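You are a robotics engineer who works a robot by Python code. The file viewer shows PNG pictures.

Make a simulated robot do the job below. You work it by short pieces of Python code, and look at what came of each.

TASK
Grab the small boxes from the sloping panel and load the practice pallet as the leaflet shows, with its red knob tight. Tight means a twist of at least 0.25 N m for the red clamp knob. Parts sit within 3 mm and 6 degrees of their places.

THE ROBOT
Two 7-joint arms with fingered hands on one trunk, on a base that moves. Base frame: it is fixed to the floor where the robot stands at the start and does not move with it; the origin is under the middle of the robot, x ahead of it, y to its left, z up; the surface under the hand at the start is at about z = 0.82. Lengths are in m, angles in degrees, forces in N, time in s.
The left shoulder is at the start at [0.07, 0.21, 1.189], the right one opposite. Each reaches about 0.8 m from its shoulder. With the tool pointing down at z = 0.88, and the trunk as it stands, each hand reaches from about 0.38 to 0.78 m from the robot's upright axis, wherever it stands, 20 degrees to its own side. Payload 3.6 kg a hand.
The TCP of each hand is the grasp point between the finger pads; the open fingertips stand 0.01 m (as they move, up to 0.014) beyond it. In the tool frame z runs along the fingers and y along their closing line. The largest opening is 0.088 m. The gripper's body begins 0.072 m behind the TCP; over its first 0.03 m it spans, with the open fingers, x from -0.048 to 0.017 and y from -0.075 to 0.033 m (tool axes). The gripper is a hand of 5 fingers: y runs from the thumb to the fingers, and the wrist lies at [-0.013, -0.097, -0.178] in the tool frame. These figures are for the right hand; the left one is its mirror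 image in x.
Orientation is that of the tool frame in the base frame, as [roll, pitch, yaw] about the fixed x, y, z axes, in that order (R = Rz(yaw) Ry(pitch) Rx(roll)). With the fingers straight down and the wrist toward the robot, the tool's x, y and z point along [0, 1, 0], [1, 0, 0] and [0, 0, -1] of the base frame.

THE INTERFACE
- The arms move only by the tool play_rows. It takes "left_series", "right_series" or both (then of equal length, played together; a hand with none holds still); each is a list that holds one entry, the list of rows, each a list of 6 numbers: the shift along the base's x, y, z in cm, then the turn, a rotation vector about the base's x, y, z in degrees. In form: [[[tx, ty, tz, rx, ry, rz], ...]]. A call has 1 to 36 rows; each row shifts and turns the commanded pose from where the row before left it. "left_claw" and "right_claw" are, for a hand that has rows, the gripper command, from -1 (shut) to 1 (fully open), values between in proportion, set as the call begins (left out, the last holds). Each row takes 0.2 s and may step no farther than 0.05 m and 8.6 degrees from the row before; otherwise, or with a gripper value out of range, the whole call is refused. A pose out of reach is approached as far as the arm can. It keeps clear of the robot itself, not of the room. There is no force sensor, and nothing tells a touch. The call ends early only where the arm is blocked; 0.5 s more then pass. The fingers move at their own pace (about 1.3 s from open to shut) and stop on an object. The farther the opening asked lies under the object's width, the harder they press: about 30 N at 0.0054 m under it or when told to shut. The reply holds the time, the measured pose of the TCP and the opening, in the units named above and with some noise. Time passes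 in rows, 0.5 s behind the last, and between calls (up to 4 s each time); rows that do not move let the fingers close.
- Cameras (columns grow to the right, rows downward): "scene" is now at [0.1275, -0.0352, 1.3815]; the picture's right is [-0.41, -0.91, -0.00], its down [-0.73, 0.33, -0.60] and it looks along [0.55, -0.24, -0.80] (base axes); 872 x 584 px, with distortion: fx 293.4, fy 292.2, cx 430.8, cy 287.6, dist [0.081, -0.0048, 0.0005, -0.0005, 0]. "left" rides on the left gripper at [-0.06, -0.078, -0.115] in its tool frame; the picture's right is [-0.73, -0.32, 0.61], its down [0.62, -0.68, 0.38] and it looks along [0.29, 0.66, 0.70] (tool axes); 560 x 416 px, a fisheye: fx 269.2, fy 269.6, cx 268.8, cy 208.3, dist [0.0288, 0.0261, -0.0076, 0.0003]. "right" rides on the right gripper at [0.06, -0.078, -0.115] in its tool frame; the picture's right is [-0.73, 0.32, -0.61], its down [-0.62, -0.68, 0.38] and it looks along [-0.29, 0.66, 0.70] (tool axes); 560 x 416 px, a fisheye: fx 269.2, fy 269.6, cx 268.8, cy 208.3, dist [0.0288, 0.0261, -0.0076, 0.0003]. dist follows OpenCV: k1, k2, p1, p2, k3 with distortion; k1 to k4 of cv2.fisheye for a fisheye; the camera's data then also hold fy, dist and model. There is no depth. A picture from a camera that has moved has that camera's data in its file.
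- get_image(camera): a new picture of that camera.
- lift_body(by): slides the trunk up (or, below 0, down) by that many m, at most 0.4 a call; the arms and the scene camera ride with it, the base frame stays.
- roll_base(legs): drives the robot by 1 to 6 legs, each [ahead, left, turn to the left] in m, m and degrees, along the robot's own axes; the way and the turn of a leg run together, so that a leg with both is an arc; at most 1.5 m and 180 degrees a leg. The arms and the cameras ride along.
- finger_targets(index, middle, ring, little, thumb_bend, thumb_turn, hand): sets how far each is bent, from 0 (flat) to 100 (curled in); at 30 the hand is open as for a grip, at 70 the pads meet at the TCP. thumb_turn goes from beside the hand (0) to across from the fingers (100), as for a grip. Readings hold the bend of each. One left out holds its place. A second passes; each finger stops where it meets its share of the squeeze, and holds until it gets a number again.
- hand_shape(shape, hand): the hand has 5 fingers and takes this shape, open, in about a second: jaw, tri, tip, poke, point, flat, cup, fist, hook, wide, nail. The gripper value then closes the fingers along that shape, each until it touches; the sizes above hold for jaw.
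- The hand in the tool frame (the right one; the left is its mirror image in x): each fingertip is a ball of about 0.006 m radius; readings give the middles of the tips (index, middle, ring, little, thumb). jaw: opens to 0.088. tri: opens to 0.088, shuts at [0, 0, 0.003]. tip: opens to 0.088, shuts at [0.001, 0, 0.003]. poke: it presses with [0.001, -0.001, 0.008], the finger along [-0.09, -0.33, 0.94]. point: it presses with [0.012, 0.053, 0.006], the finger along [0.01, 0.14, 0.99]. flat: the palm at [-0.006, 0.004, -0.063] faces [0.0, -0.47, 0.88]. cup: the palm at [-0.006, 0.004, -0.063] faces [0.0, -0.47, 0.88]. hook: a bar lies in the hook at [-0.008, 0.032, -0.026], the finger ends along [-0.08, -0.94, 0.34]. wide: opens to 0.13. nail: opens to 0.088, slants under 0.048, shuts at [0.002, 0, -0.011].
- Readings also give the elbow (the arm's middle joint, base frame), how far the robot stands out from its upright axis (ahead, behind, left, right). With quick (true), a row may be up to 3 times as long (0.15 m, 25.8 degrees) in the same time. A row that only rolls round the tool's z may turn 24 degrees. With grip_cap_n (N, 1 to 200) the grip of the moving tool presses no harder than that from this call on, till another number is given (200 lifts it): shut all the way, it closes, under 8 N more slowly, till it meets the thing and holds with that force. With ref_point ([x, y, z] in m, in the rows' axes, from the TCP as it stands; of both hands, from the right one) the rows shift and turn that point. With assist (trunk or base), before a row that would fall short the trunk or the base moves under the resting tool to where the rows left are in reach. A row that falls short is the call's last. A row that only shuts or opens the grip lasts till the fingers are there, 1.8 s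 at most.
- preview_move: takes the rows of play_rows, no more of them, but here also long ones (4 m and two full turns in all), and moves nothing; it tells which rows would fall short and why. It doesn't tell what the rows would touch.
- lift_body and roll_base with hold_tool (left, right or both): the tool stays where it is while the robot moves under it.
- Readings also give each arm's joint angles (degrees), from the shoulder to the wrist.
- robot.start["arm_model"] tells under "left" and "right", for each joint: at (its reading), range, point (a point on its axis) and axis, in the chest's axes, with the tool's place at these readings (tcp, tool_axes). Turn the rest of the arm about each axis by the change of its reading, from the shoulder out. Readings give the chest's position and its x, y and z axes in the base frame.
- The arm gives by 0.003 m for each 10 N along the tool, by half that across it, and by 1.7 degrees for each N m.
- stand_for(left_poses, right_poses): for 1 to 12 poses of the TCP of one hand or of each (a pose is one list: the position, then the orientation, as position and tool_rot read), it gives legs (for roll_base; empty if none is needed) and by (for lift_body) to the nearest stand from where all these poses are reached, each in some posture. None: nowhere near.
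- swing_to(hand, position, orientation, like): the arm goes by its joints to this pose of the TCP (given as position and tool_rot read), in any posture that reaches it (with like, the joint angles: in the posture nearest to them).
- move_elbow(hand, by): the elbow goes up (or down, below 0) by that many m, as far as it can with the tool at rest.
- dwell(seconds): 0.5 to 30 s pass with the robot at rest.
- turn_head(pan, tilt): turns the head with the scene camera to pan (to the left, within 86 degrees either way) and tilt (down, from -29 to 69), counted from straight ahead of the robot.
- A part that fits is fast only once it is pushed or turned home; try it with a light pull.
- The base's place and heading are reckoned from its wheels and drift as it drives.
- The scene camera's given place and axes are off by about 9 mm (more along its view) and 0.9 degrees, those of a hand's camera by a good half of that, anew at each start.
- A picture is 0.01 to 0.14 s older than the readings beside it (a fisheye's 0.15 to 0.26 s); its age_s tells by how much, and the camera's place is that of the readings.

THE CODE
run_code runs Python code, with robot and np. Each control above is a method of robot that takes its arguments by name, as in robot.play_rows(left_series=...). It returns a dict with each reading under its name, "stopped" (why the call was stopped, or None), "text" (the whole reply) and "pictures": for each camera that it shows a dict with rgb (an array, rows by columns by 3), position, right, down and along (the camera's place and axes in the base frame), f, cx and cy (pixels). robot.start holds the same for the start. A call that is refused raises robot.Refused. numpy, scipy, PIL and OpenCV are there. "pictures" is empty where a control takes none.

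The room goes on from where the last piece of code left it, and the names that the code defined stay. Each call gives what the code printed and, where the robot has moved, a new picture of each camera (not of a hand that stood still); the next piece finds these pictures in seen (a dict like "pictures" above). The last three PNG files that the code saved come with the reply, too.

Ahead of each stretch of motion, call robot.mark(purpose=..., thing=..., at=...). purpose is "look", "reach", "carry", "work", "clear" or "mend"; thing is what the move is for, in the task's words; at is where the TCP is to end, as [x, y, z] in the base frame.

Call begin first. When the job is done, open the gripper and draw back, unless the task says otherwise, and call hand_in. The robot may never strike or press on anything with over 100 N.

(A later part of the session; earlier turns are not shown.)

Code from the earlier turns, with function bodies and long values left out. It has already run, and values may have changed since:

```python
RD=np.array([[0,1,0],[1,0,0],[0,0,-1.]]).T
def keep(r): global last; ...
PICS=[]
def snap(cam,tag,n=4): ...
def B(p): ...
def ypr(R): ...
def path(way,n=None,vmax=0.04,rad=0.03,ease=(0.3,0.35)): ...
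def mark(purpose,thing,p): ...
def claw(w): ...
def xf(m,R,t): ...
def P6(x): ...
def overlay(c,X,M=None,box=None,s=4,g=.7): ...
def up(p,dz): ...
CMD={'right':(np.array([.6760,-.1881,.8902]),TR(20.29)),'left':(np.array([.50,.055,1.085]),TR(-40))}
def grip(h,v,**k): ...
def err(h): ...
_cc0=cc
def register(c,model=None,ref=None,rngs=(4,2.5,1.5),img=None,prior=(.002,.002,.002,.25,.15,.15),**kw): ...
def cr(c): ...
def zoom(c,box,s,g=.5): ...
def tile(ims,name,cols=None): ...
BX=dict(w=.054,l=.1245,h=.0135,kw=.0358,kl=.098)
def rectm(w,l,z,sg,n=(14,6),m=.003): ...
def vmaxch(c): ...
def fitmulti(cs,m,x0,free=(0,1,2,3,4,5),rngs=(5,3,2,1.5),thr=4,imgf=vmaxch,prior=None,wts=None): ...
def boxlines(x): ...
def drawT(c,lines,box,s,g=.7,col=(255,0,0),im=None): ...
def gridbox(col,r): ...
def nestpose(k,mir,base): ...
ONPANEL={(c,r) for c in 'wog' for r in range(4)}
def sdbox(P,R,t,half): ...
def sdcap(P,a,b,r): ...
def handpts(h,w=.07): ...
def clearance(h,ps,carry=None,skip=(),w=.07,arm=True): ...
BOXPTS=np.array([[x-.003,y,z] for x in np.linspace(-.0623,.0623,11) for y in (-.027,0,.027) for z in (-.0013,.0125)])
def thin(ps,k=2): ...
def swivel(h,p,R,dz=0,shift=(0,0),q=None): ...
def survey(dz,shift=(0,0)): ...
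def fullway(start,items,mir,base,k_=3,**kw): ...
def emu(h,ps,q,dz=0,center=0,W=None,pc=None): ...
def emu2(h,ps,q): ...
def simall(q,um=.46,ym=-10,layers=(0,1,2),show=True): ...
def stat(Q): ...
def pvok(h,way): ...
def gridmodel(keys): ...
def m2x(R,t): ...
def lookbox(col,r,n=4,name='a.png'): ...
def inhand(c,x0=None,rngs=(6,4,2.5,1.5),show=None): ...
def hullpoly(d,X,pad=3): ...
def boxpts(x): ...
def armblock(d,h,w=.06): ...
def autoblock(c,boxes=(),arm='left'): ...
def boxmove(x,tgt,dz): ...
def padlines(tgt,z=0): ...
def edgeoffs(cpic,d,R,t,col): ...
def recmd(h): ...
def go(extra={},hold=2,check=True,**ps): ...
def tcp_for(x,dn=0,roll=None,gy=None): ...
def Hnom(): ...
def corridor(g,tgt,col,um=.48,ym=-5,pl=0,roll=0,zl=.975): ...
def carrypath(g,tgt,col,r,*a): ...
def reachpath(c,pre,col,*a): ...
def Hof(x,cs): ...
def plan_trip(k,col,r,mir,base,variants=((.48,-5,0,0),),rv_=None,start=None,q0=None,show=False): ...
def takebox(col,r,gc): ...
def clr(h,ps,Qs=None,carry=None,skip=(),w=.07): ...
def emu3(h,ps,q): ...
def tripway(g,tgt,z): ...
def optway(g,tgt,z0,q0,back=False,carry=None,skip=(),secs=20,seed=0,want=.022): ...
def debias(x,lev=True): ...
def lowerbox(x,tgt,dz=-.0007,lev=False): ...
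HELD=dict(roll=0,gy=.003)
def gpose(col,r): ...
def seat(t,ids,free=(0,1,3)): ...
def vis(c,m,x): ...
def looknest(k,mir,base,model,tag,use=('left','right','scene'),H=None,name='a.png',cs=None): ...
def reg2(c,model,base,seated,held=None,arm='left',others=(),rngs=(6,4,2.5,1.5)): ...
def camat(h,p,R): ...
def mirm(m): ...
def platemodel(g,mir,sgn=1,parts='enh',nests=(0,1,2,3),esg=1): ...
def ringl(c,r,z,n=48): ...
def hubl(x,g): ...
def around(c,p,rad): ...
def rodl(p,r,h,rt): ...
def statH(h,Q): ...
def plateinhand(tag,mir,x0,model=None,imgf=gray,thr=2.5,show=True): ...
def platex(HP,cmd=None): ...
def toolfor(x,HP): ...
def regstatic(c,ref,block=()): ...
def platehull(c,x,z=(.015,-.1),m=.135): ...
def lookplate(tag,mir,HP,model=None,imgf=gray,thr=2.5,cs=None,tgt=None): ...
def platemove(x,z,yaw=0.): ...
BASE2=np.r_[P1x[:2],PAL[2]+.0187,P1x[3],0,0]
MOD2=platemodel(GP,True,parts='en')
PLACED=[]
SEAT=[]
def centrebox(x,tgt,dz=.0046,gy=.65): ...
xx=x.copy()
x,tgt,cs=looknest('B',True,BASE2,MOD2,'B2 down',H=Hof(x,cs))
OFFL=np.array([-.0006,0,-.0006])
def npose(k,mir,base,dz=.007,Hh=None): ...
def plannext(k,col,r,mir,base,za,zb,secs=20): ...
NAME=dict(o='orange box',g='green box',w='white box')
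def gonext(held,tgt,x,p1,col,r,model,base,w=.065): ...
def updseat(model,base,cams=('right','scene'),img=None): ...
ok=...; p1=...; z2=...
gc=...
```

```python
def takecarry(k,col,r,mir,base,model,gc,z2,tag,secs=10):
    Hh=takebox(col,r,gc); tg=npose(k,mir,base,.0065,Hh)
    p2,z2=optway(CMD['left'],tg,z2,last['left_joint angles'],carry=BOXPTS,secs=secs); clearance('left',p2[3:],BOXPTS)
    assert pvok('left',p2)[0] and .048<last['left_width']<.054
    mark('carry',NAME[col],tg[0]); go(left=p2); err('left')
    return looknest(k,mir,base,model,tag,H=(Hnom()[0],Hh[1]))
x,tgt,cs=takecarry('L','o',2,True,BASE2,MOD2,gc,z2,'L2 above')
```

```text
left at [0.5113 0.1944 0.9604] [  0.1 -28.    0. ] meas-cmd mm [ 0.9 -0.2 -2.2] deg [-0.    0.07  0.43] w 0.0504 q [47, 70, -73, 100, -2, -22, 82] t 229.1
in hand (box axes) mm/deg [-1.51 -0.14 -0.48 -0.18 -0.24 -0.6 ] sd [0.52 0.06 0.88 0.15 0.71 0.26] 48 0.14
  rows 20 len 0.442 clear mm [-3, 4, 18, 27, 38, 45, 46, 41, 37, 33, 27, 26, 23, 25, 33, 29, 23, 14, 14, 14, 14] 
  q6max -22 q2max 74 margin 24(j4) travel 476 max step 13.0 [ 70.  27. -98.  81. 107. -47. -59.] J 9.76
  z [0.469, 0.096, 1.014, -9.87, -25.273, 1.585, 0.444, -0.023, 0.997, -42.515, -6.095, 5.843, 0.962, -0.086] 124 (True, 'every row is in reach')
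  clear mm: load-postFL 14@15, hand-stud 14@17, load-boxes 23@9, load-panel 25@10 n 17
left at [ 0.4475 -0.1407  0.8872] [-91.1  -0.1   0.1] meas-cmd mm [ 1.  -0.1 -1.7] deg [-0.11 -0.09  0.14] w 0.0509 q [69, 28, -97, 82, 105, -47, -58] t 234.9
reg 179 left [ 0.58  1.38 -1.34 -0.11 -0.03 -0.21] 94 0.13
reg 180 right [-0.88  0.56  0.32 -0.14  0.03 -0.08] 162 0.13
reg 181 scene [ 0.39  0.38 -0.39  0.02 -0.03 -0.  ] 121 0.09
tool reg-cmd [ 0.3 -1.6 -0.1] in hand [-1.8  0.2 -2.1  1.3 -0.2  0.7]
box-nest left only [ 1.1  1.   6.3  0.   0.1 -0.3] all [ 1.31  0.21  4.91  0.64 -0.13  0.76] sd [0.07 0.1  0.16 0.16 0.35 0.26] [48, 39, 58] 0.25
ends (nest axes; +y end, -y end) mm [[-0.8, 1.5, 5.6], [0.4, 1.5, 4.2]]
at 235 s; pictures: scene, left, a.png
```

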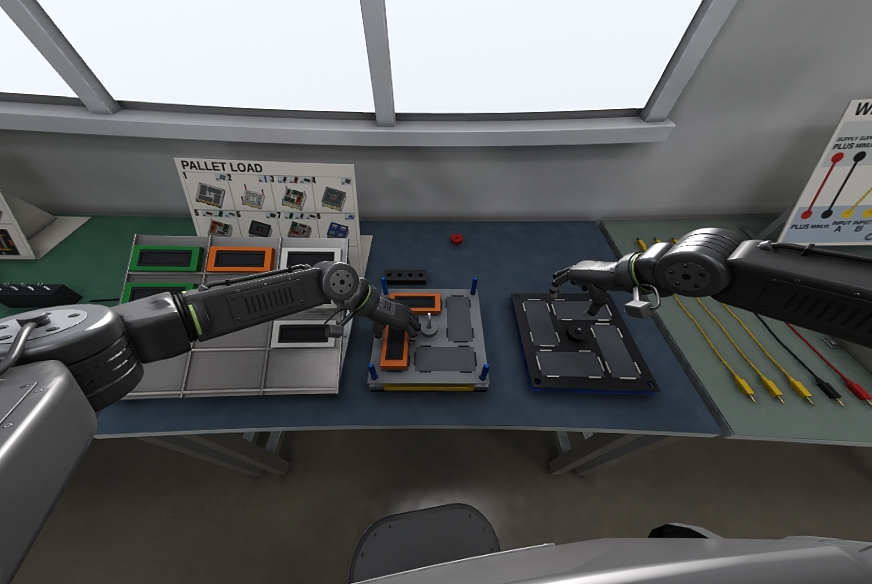

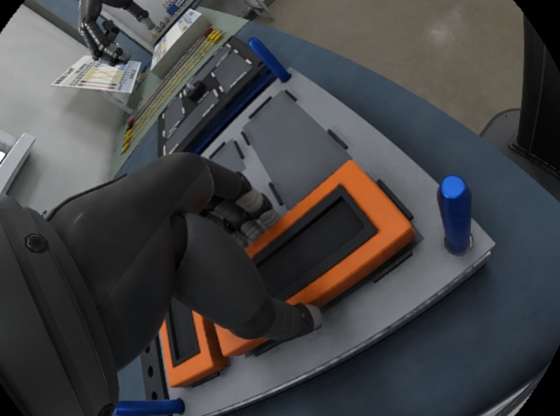

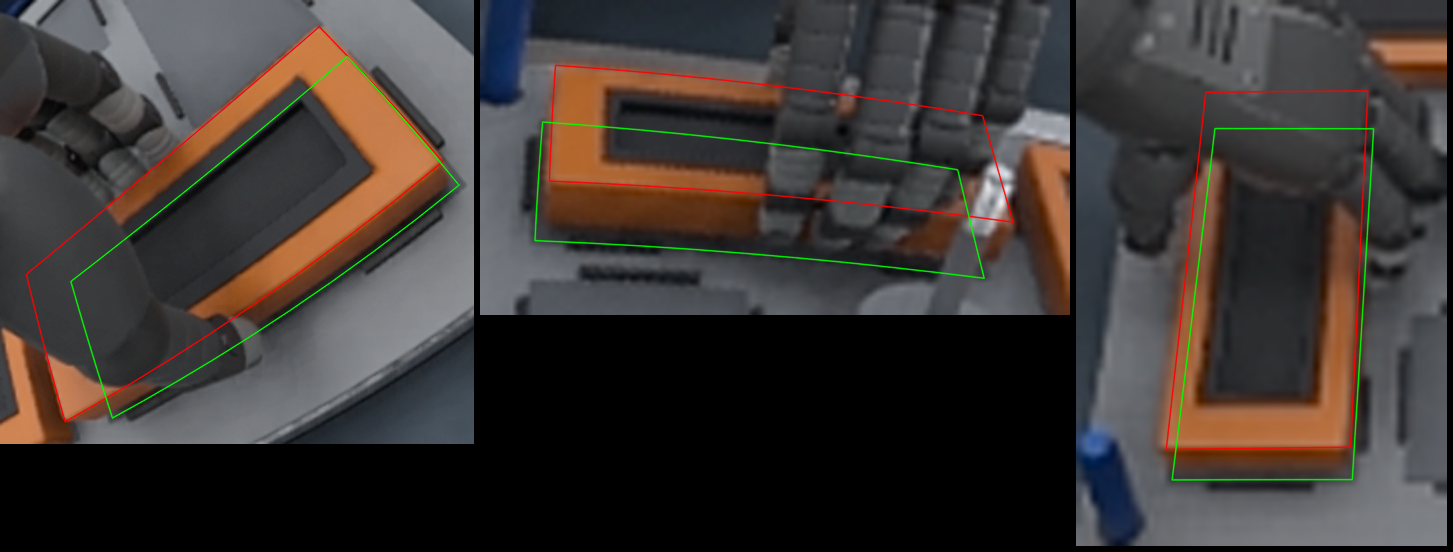

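```python
xx=x.copy(); xx[:4]=tgt[:4]+[.00115,.0005,.0054,.35]
lowerbox(xx,tgt,-.0004)
x,tgt,cs=looknest('L',True,BASE2,MOD2,'L2 down',H=Hof(x,cs))
```

```text
move [-1.4 -0.5 -5.8] [-91.5   0.    0. ]
left at [ 0.4442 -0.1421  0.8818] [-91.5  -0.1   0. ] meas-cmd mm [-0.8 -1.  -1.4] deg [-0.05 -0.03  0.04] w 0.0489 q [69, 27, -97, 82, 105, -47, -58] t 236.5
reg 182 left [-0.49  1.7  -0.97  0.12 -0.42 -0.65] 88 0.18
reg 183 right [-0.9   0.52  0.21 -0.1   0.06 -0.06] 151 0.14
reg 184 scene [ 0.69  0.31 -0.71  0.02 -0.02  0.02] 122 0.09
tool reg-cmd [-0.1 -2.8  0.6] in hand [-1.8  0.  -1.2  0.9 -1.3  0.4]
box-nest left only [-0.6 -1.9  0.1 -0.9 -0.6 -0.8] all [-0.64 -1.49  0.75 -0.4  -0.73 -0.01] sd [0.06 0.09 0.14 0.16 0.33 0.27] [48, 39, 56] 0.25
ends (nest axes; +y end, -y end) mm [[2.1, -0.6, 0.7], [1.3, -0.6, 0.8]]
at 237 s; pictures: scene, left, a.png
```

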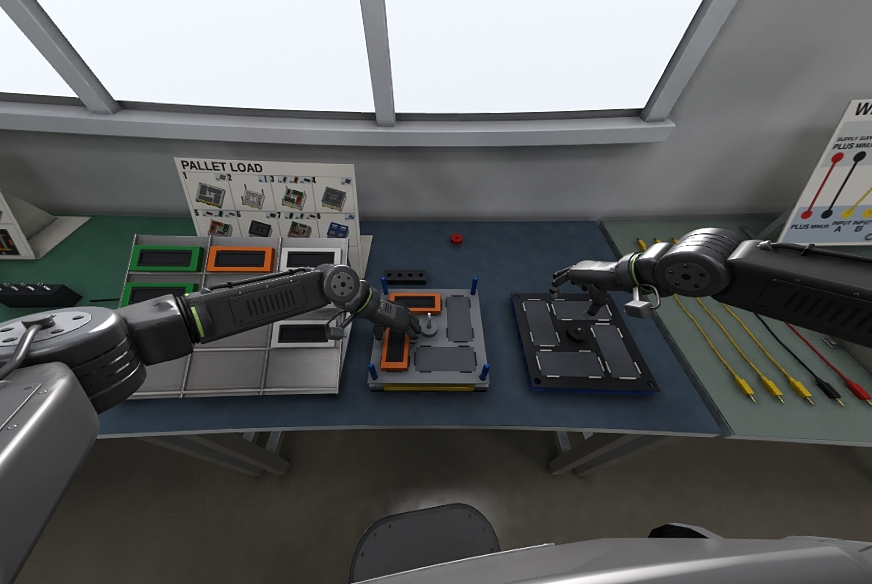

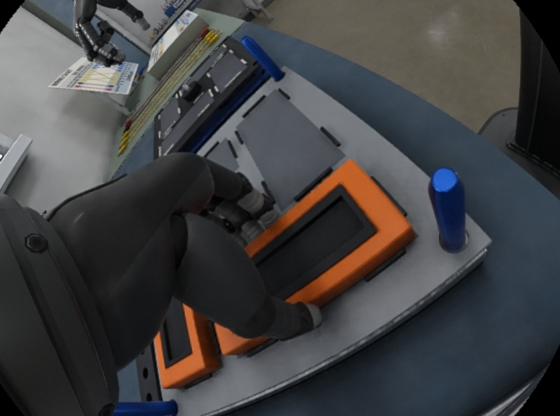

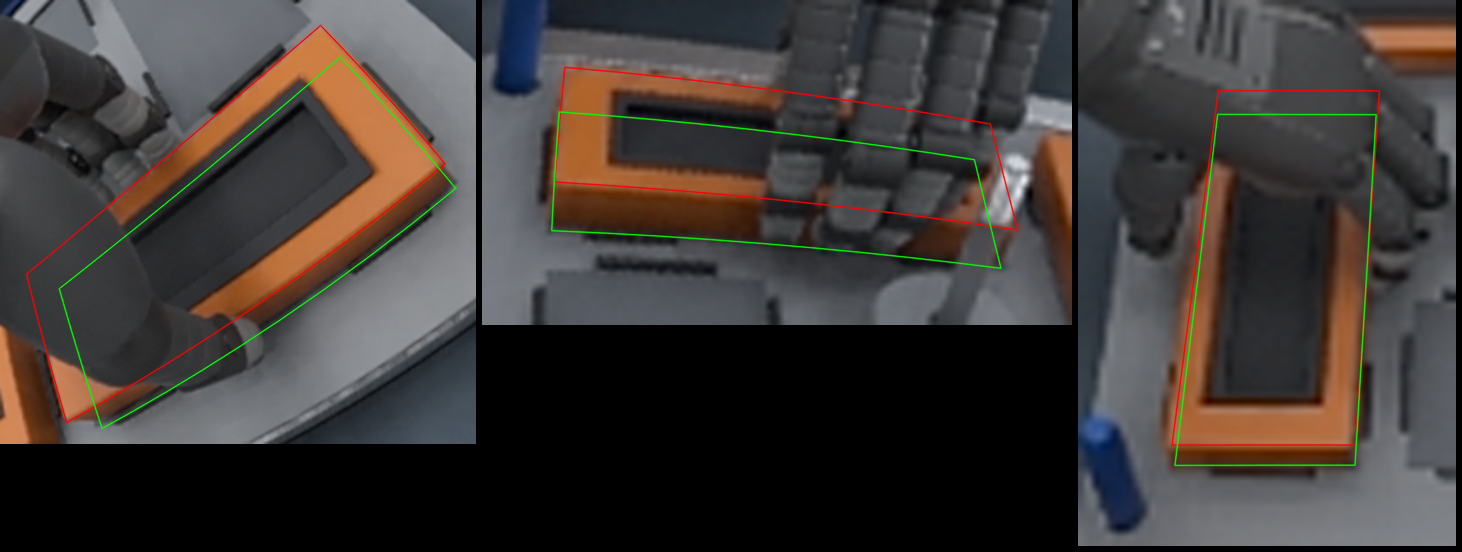

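```python
m=rectm(BX['kw'],BX['kl'],0,1,n=(30,12))
for ids in ([183,184],[180,181]):
    xx,Ms,mad,sd=fitmulti([PICS[i] for i in ids],m,x if ids[0]==183 else tgt+[.001,0,.005,0,0,0],rngs=(2.5,1.5),prior=[.003,.003,.003,3,3,3]); print(((xx-tgt)*[1e3,1e3,1e3,1,1,1]).round(2),(sd*[1e3,1e3,1e3,1,1,1]).round(2),mad)
c=cs[0]; tile([overlay(cr(c),xf(MOD2,*P6(BASE2))[0],c['regM'],box=(100,0,560,416),s=3),zoom(cs[1],(40,0,200,90),5,.7)],'a.png')
```

```text
[-0.76  0.38 -0.63 -0.28 -0.05 -0.04] [0.05 0.04 0.07 0.08 0.18 0.14] 0.07756610369567116
[ 1.87  1.1   3.92 -0.03 -0.86  0.76] [0.1  0.05 0.09 0.11 0.39 0.18] 0.09768964146114448
at 237 s; pictures: a.png
```

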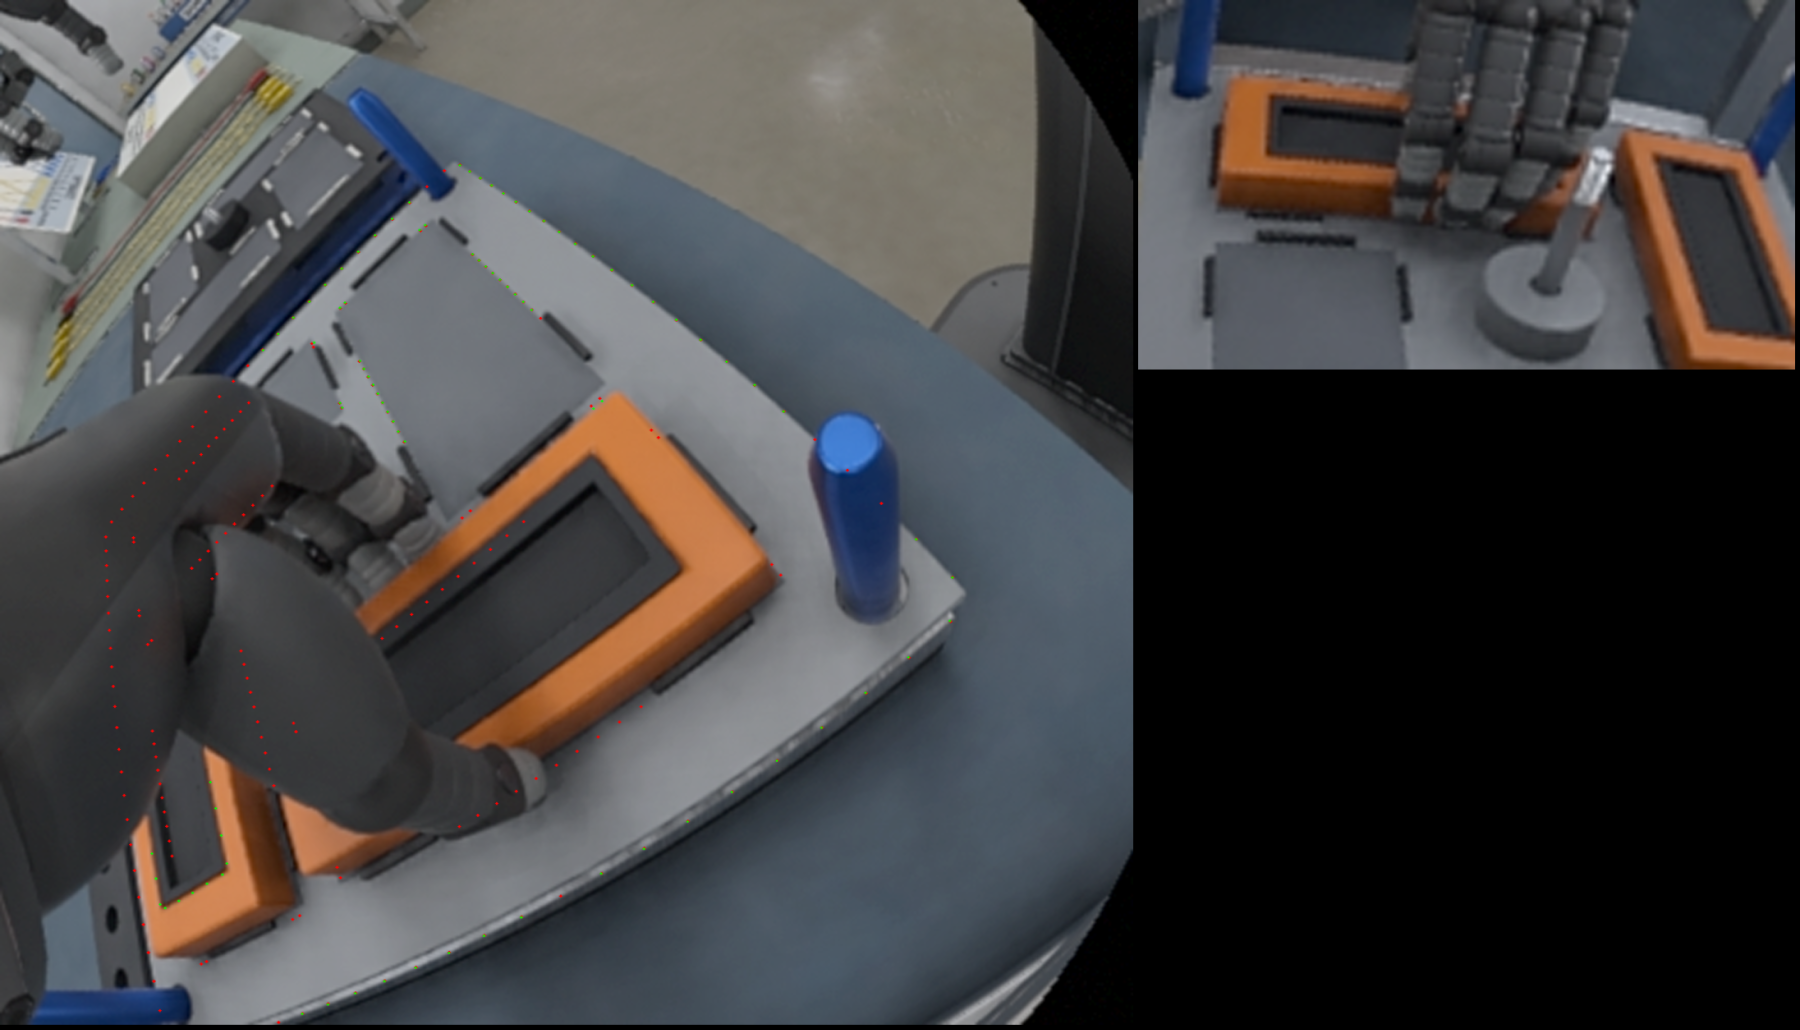

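```python
_vis=vis
def vis(c,m,x):
    m=_vis(c,m,x)
    if c['cam']=='left' and len(m[0]):
        R,t=P6(x); o=R.T@(_cc0(c)['position']-t); X=m[0]; k=np.ones(len(X),bool)
        for i in (0,1):
            for s in (1,-1): k&=~((X[:,i]*s>.122)&(o[i]*s>.118))
        m=tuple(a[k] for a in m)
    return m
x,tgt,cs=looknest('L',True,BASE2,MOD2,'L2 down',H=Hof(x,cs),cs=cs)
p1,z2,ok=plannext('F','w',1,True,BASE2,[.42,-.04,.99,-45,-15,0,.965,0],[.42,-.08,1.0,0,-5,0,.965,4])
print(ok)
```

```text
reg 182 left [-0.39  0.78 -1.12  0.03 -0.18 -0.43] 72 0.12
reg 183 right [-0.9   0.52  0.21 -0.1   0.06 -0.06] 151 0.14
reg 184 scene [ 0.69  0.31 -0.71  0.02 -0.02  0.02] 122 0.09
tool reg-cmd [-0.4 -1.9  0.4] in hand [-1.7  0.1 -1.3  1.  -0.8  0.5]
box-nest left only [-0.9 -0.7  0.4 -0.8 -0.5 -0.5] all [-0.81 -0.62  0.4  -0.28 -0.41  0.31] sd [0.05 0.09 0.14 0.15 0.25 0.26] [48, 39, 57] 0.22
ends (nest axes; +y end, -y end) mm [[1.0, -0.7, 0.7], [0.5, -0.7, 0.1]]
  rows 18 len 0.261 clear mm [14, 14, 14, 22, 39, 47, 40, 35, 38, 31, 24, 25, 24, 22, 21, 20, 19, 19, 19] 
  q6max -33 q2max 66 margin 19(j4) travel 493 max step 13.0 [ 36.  61. -75. 119. -19. -49.  90.] J 5.96
  z [0.425, 0.007, 0.97, -37.368, -9.747, 10.448, 0.955, -2.51] 250 (True, 'every row is in reach')
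  rows 15 len 0.387 clear mm [-3, 5, 21, 23, 23, 25, 25, 30, 37, 36, 33, 22, 19, 13, 13, 13] 
  q6max -49 q2max 64 margin 3(j6) travel 376 max step 15.0 [  78.    4. -116.  101.   33.  -74.  108.] J 8.23
  z [0.438, -0.03, 0.989, -1.636, 5.972, 0.524, 0.955, 5.023] 289 (False, 'left hand would fall short: row 9, 10, 11, 12, 13, 14, 15 (row 9: joint 2, 5, 6 at its end (1 is at the shoulder); short by 0.021 m and 0.0 degrees; no clear po')
TRIP (True, 'every row is in reach')
True
at 237 s; pictures: scene, a.png
```

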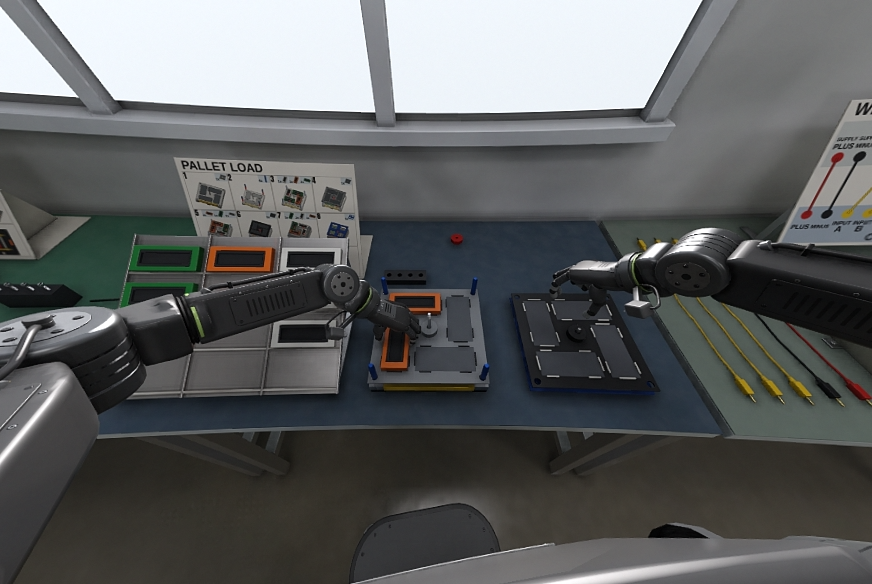

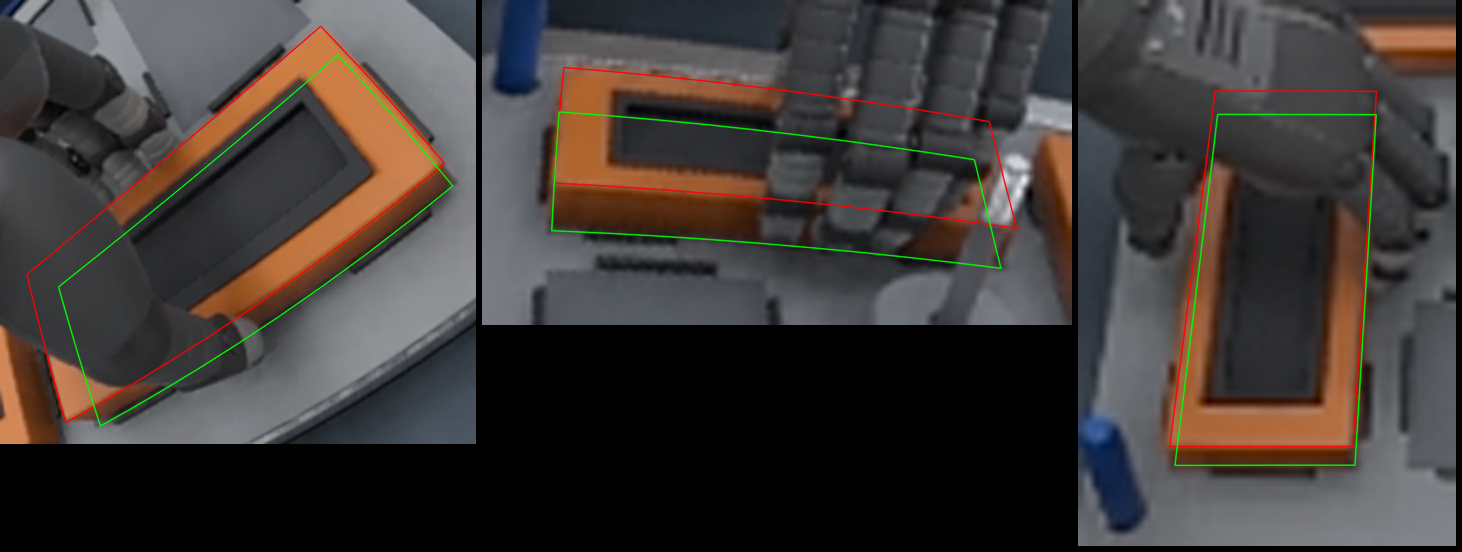

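```python
c,y,gc=gonext('o',tgt,x,p1,'w',1,MOD2,BASE2,w=.063)
```

```text
left at [0.426  0.048  0.9446] [  0.1 -28.2  -0.2] meas-cmd mm [-1.4 -1.3 -1.8] deg [-0.22 -0.11  0.16] w 0.0617 q [35, 65, -74, 125, -18, -52, 89] t 241.8
grid [-2.9 -1.7 -0.8  0.3  0.2 -0.1] 73 0.1 box-grid [-0.   0.   0.   0.1 -0.  -0. ] 25 0.09
to go (tool axes) mm [-0.9 -1.2 25.4] deg [ 0.26  0.17 -0.18]
reg 186 right [-1.51  0.31  1.13  0.12 -0.01  0.02] 122 0.15
reg 187 scene [ 0.57  0.47 -0.42 -0.03 -0.13 -0.02] 136 0.11
  box 0 [ 0.75  0.41 -0.56 -0.27  0.48 -0.12] [76, 81] 0.07
  box 1 [-0.51  0.12 -0.58 -0.52 -1.01  0.12] [84, 84] 0.07
at 242 s; pictures: scene, left, a.png
```

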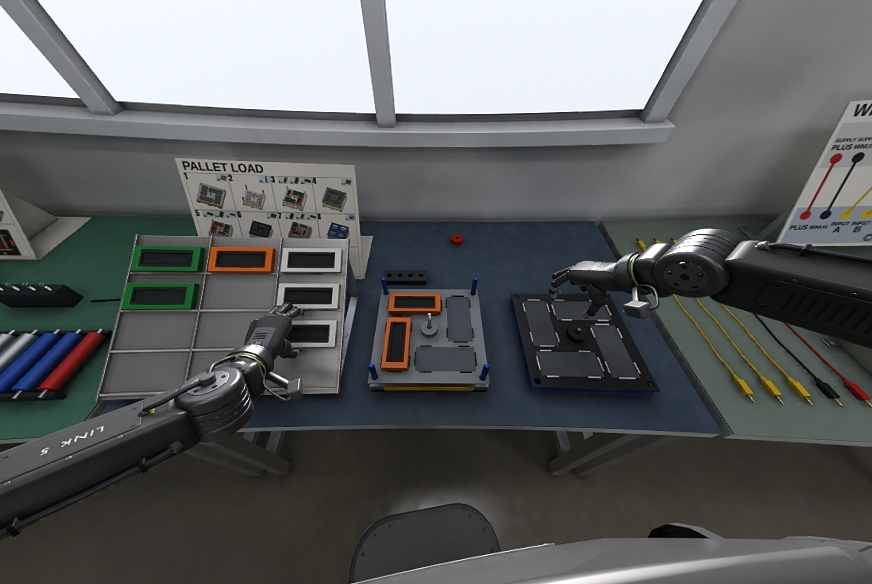

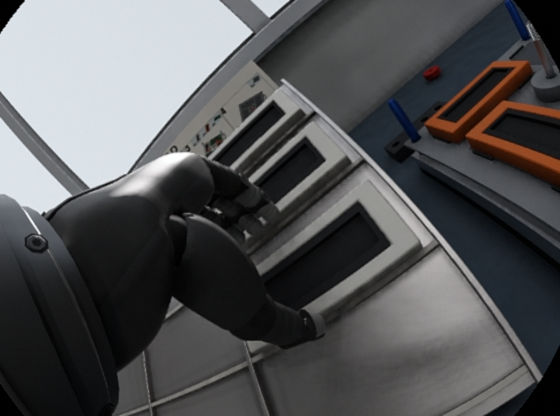

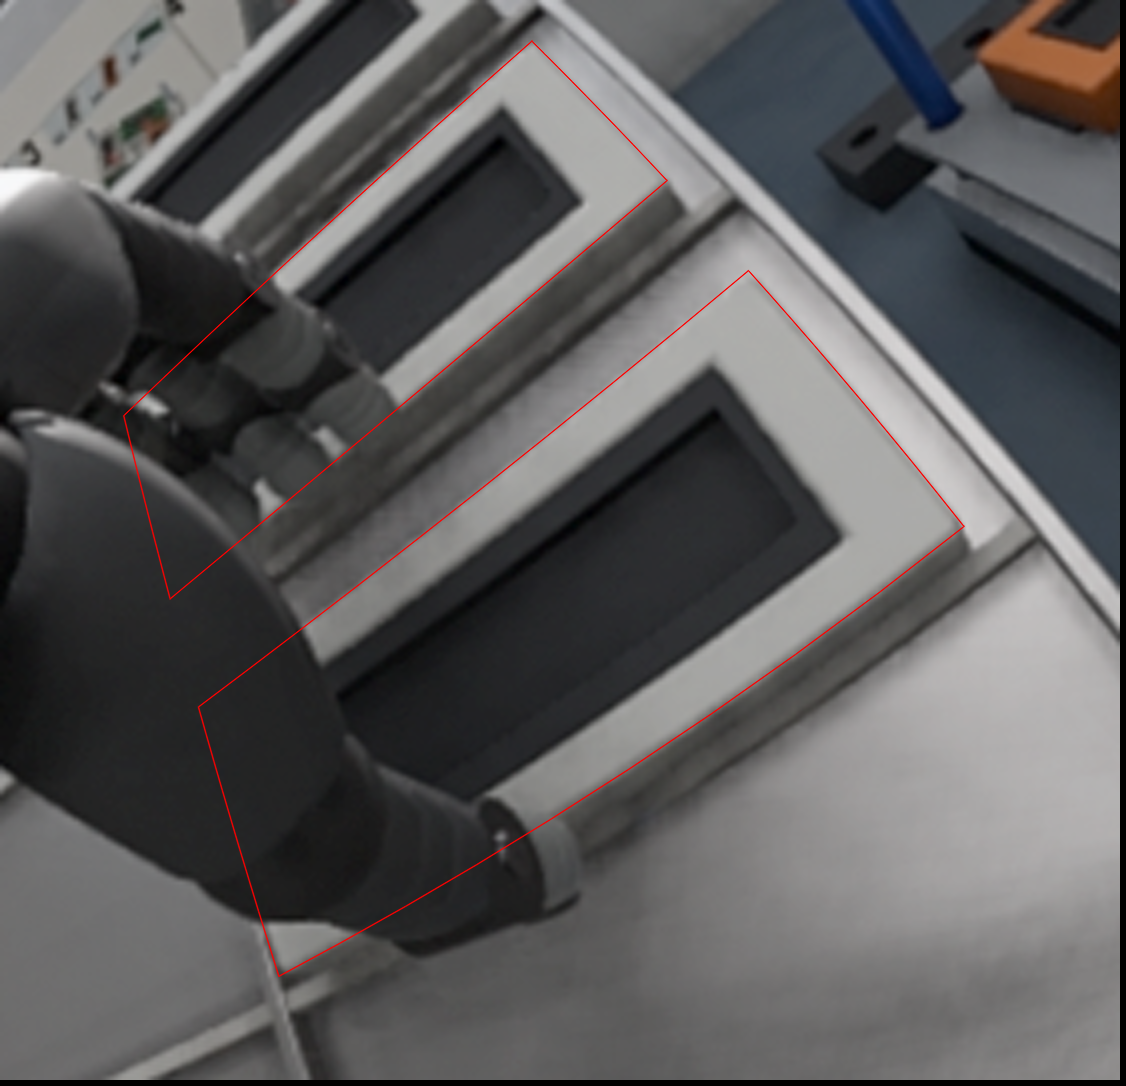

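```python
def takebox(col,r,gc):
    go(dict(left_claw=claw(.0665)) if last['left_width']<.0635 else {},left=path([CMD['left'],gc],n=4),hold=1)
    go(dict(left_claw=claw(.0495)),left=[CMD['left']],hold=3)
    err('left'); ONPANEL.discard((col,r))
    c=snap('left',f'held {col}{r}',4); return inhand(c,Hnom())
x,tgt,cs=takecarry('F','w',1,True,BASE2,MOD2,gc,z2,'F2 above')
```

```text
left at [0.439  0.048  0.9218] [  0.3 -28.1  -0.1] meas-cmd mm [ 0.7 -0.3 -1.6] deg [-0.11 -0.3   0.28] w 0.0513 q [34, 61, -74, 120, -20, -50, 90] t 244.8
in hand (box axes) mm/deg [-0.34 -0.11 -0.32 -0.44 -0.08 -0.56] sd [0.57 0.07 0.94 0.17 0.76 0.3 ] 48 0.16
  rows 15 len 0.386 clear mm [-4, 5, 21, 23, 23, 25, 26, 30, 38, 38, 34, 22, 19, 13, 13, 13] 
  q6max -50 q2max 64 margin 3(j6) travel 378 max step 15.0 [  77.    4. -116.  101.   32.  -74.  107.] J 8.53
  z [0.434, -0.031, 0.989, -1.636, 6.998, 0.059, 0.955, 5.22] 134 (True, 'every row is in reach')
  clear mm: hand-stud 13@10, load-postFR 14@10, hand-boxes 23@0, load-panel 29@0, load-boxes 29@1 n 12
left at [ 0.4071 -0.2465  0.8873] [-1.1  0.1  0.2] meas-cmd mm [ 0.2 -2.3 -1.7] deg [0.16 0.07 0.09] w 0.049 q [81, 2, -120, 102, 34, -73, 112] t 248.8
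reg 189 left [-0.77 -1.65 -1.66 -0.09 -0.03 -0.01] 78 0.15
reg 190 right [-0.39  1.36  1.26 -0.08  0.04  0.08] 123 0.11
reg 191 scene [ 0.19  0.49  0.18 -0.16  0.    0.08] 55 0.17
tool reg-cmd [ 1.  -0.8 -0. ] in hand [-0.2  0.  -1.9 -0.  -0.6  1.3]
box-nest left only [ 0.5 -0.7  6.6 -1.   0.4  0.9] all [ 1.4  -0.63  5.18 -0.76 -0.53  1.46] sd [0.03 0.04 0.05 0.04 0.19 0.05] [48, 84, 0] 0.12
ends (nest axes; +y end, -y end) mm [[2.3, -0.3, 6.6], [0.8, -0.2, 3.8]]
at 249 s; pictures: scene, left, a.png
```

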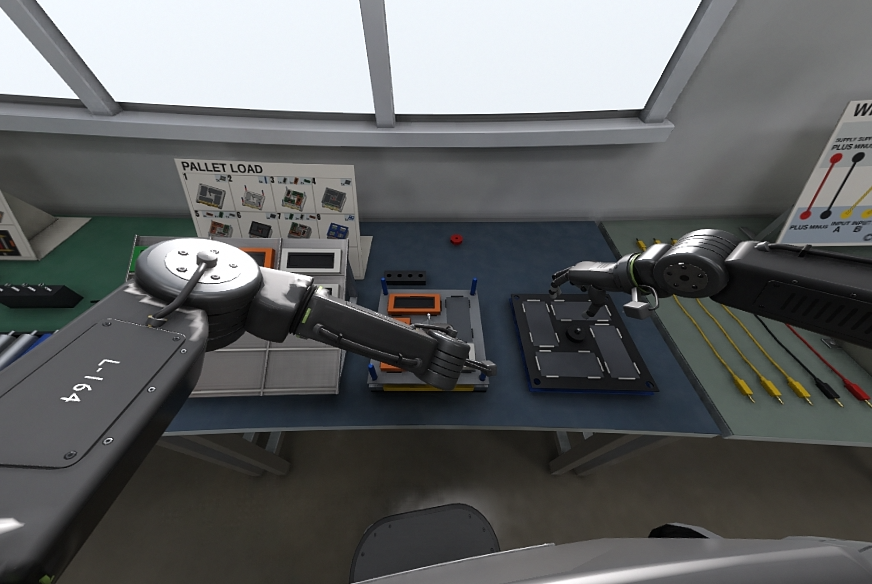

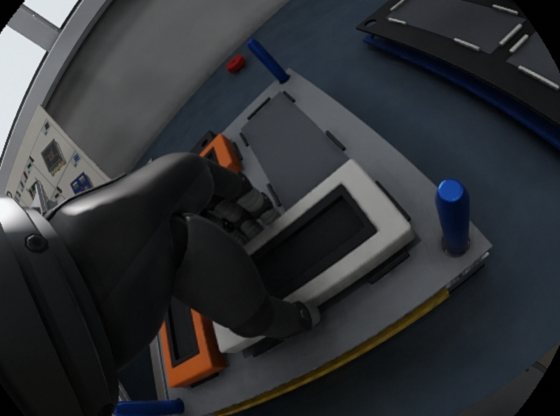

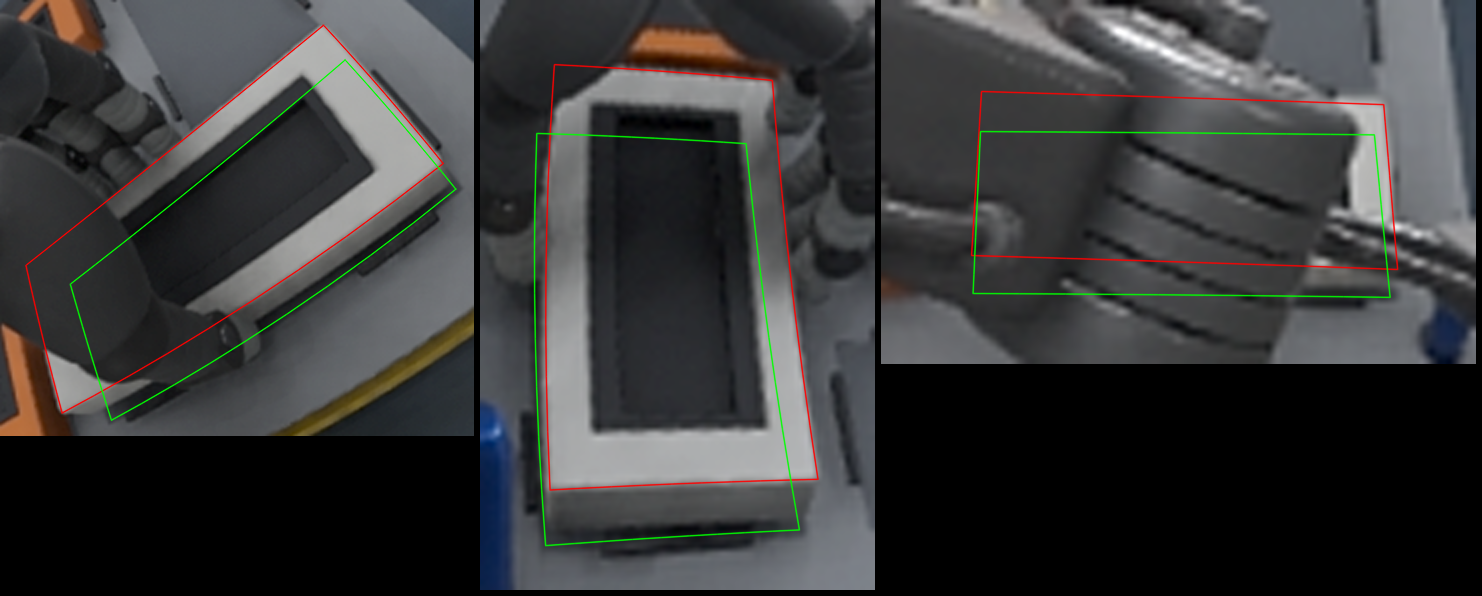

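```python
xx=x.copy(); xx[3]+=.15; xx[5]*=.7
lowerbox(xx,tgt,-.0006,lev=True)
x,tgt,cs=looknest('F',True,BASE2,MOD2,'F2 down',H=Hof(x,cs))
```

```text
move [-1.4  0.4 -5.8] [-0.6 -0.2 -1. ]
left at [ 0.4062 -0.2443  0.8811] [-0.6  0.  -0.7] meas-cmd mm [ 0.7 -0.6 -2. ] deg [0.31 0.22 0.03] w 0.0505 q [80, 3, -120, 101, 33, -72, 113] t 250.4
reg 192 left [-0.06  0.19 -1.54 -0.06 -0.08  0.05] 73 0.18
reg 193 right [-0.3   1.54  1.18 -0.07  0.06  0.07] 119 0.13
reg 194 scene [ 0.45  0.49 -0.08 -0.2   0.    0.07] 57 0.15
tool reg-cmd [ 0.9 -0.8 -0.4] in hand [-0.6 -0.3 -1.   0.2 -0.5  1. ]
box-nest left only [-0.  -0.4 -0.9 -0.2 -0.6 -0.1] all [-0.56 -0.57 -0.07 -0.03 -0.39  0.19] sd [0.02 0.04 0.05 0.03 0.2  0.05] [48, 84, 0] 0.11
ends (nest axes; +y end, -y end) mm [[-0.4, -0.5, 0.1], [-0.5, -0.5, -0.2]]
at 250 s; pictures: scene, left, a.png
```

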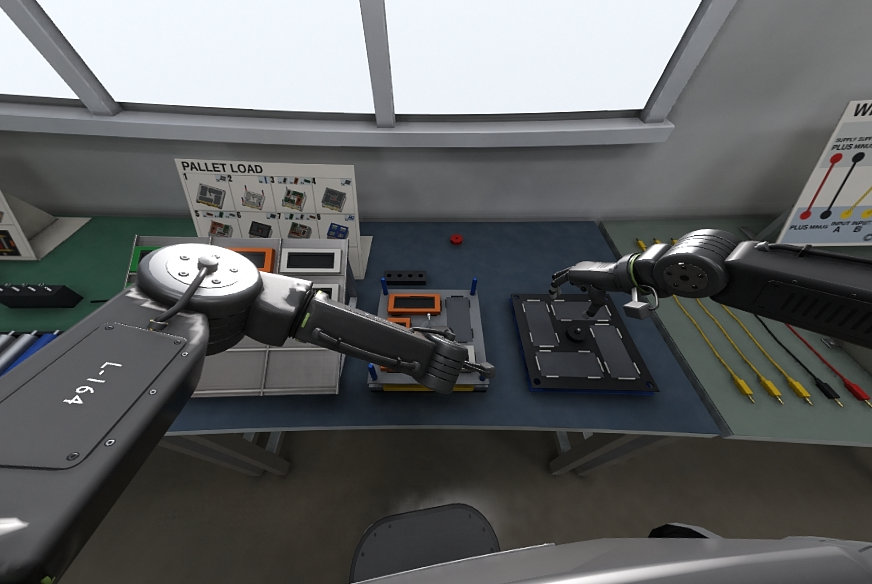

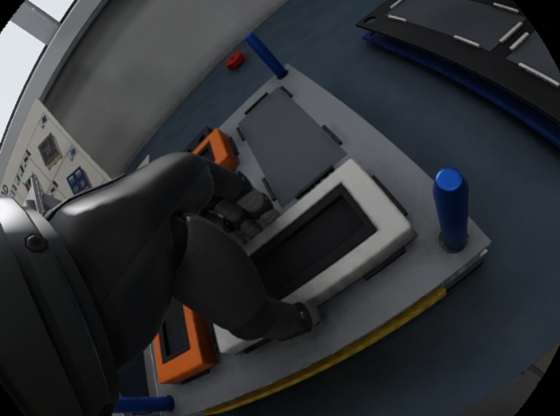

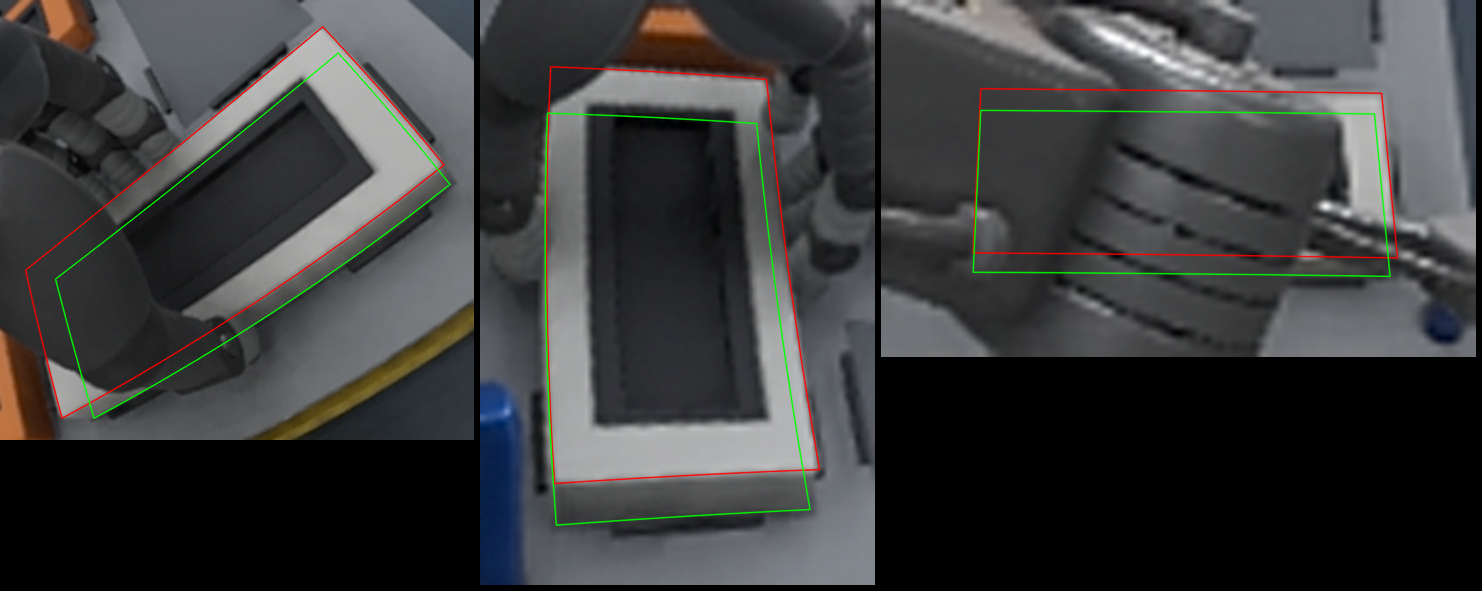

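```python
HELD=dict(roll=0,gy=0.)
S=swivel('left',*npose('R',True,BASE2,0)); print(S[S[:,7]>0][::3].round(1) if len(S) else 'none')
p1,z2,ok=plannext('R','g',2,True,BASE2,[.48,.2,1.03,-5,-25,0,.46,-.06,1.01,0,-5,0,.965,5],[.47,.18,1.04,-15,-22,0,.47,-.08,1.02,-55,-12,0,.965,0],secs=25)
```

```text
[[  60.2   -9.1  -70.7   36.2   88.2  -61.3  -67.4   13.9    0.3   -0.     1.1]
 [  65.3   -8.1  -86.3   36.2  104.8  -55.9  -68.1   14.9    0.3   -0.     1.1]
 [  70.3   -8.4 -101.3   36.2  121.9  -51.   -70.7   14.6    0.3   -0.     1.2]
 [  74.9   -9.9 -115.6   36.2  139.7  -47.3  -75.    13.1    0.3   -0.     1.2]
 [  78.8  -12.3 -129.1   36.2  157.9  -44.8  -80.7    6.1    0.3   -0.     1.2]
 [  56.9  -10.6  -60.1   36.2   77.3  -64.9  -67.9   12.4    0.3   -0.     1.1]
 [  52.6  -13.9  -44.1   36.2   61.3  -70.2  -70.1    9.1    0.3   -0.1    1.1]
 [  49.3  -18.2  -28.    36.2   45.4  -74.8  -73.6    4.8    0.3   -0.1    1.1]]
  rows 21 len 0.668 clear mm [15, 15, 15, 21, 24, 27, 56, 49, 35, 23, 25, 28, 34, 36, 39, 41, 39, 33, 26, 21, 19, 19] 
  q6max 7 q2max 75 margin 6(j6) travel 446 max step 11.0 [ 61.  70. -88.  72.  17.   7.  68.] J 8.67
  z [0.516, 0.229, 1.032, -0.509, -21.186, -2.143, 0.458, -0.019, 0.992, -0.936, -1.792, -2.351, 0.956, -0.189] 176 (True, 'every row is in reach')
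  rows 23 len 0.72 clear mm [-4, 2, 15, 25, 26, 28, 34, 36, 36, 34, 30, 28, 27, 23, 40, 61, 41, 25, 24, 24, 15, 15, 15, 15] 
  q6max 43 q2max 76 margin 5(j3) travel 403 max step 11.0 [  83.  -15. -142.   38.   -4.   43.   93.] J 12.66
  z [0.504, 0.166, 1.03, -19.979, -30.823, -3.749, 0.49, -0.086, 1.021, -56.748, -21.202, -1.077, 0.959, -0.234] 163 (False, "left hand would fall short: row 9, 10, 11, 12, 13, 14, 15, 16, 17, 18, 19, 20, 21, 22 (row 9: the arm would meet the robot's body; short by 0.026 m and 4.0 degr")
TRIP (True, 'every row is in reach')
at 250 s; pictures: scene
```

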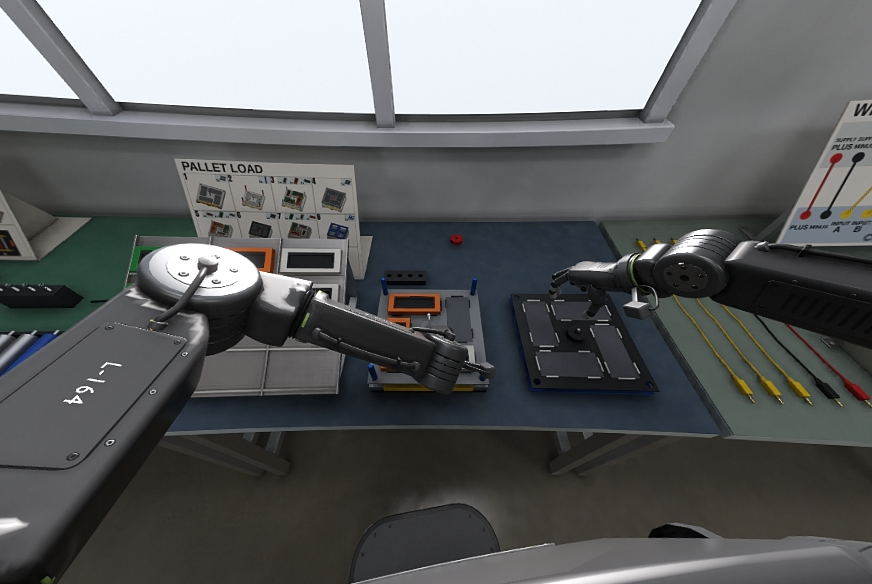

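```python
c,y,gc=gonext('w',tgt,x,p1,'g',2,MOD2,BASE2,w=.064)
```

```text
left at [0.5002 0.3362 0.9823] [  0.1 -28.1  -0.1] meas-cmd mm [ 1.4 -0.4 -1.5] deg [-0.06 -0.02  0.3 ] w 0.0644 q [68, 76, -95, 79, 23, 4, 64] t 256.9
grid [-2.1  0.3  3.4  0.3  1.   0.1] 92 0.15 box-grid [-0.1 -0.   0.1  0.3 -0.  -0. ] 24 0.09
to go (tool axes) mm [ 0.3 -2.5 22.9] deg [ 0.97  0.23 -0.18]
reg 196 right [-0.09  0.01  1.09 -0.02 -0.06 -0.04] 93 0.17
reg 197 scene [ 0.5   0.3  -0.61 -0.06  0.    0.03] 105 0.12
  box 0 [ 1.18  0.76 -0.93 -0.32  0.35 -0.18] [77, 80] 0.08
  box 1 [-0.34  0.2  -0.76 -0.51 -1.08 -0.02] [84, 84] 0.08
  box 2 [-0.71 -0.27 -0.89 -0.02  0.3   0.12] [84, 84] 0.09
at 257 s; pictures: scene, left, a.png
```

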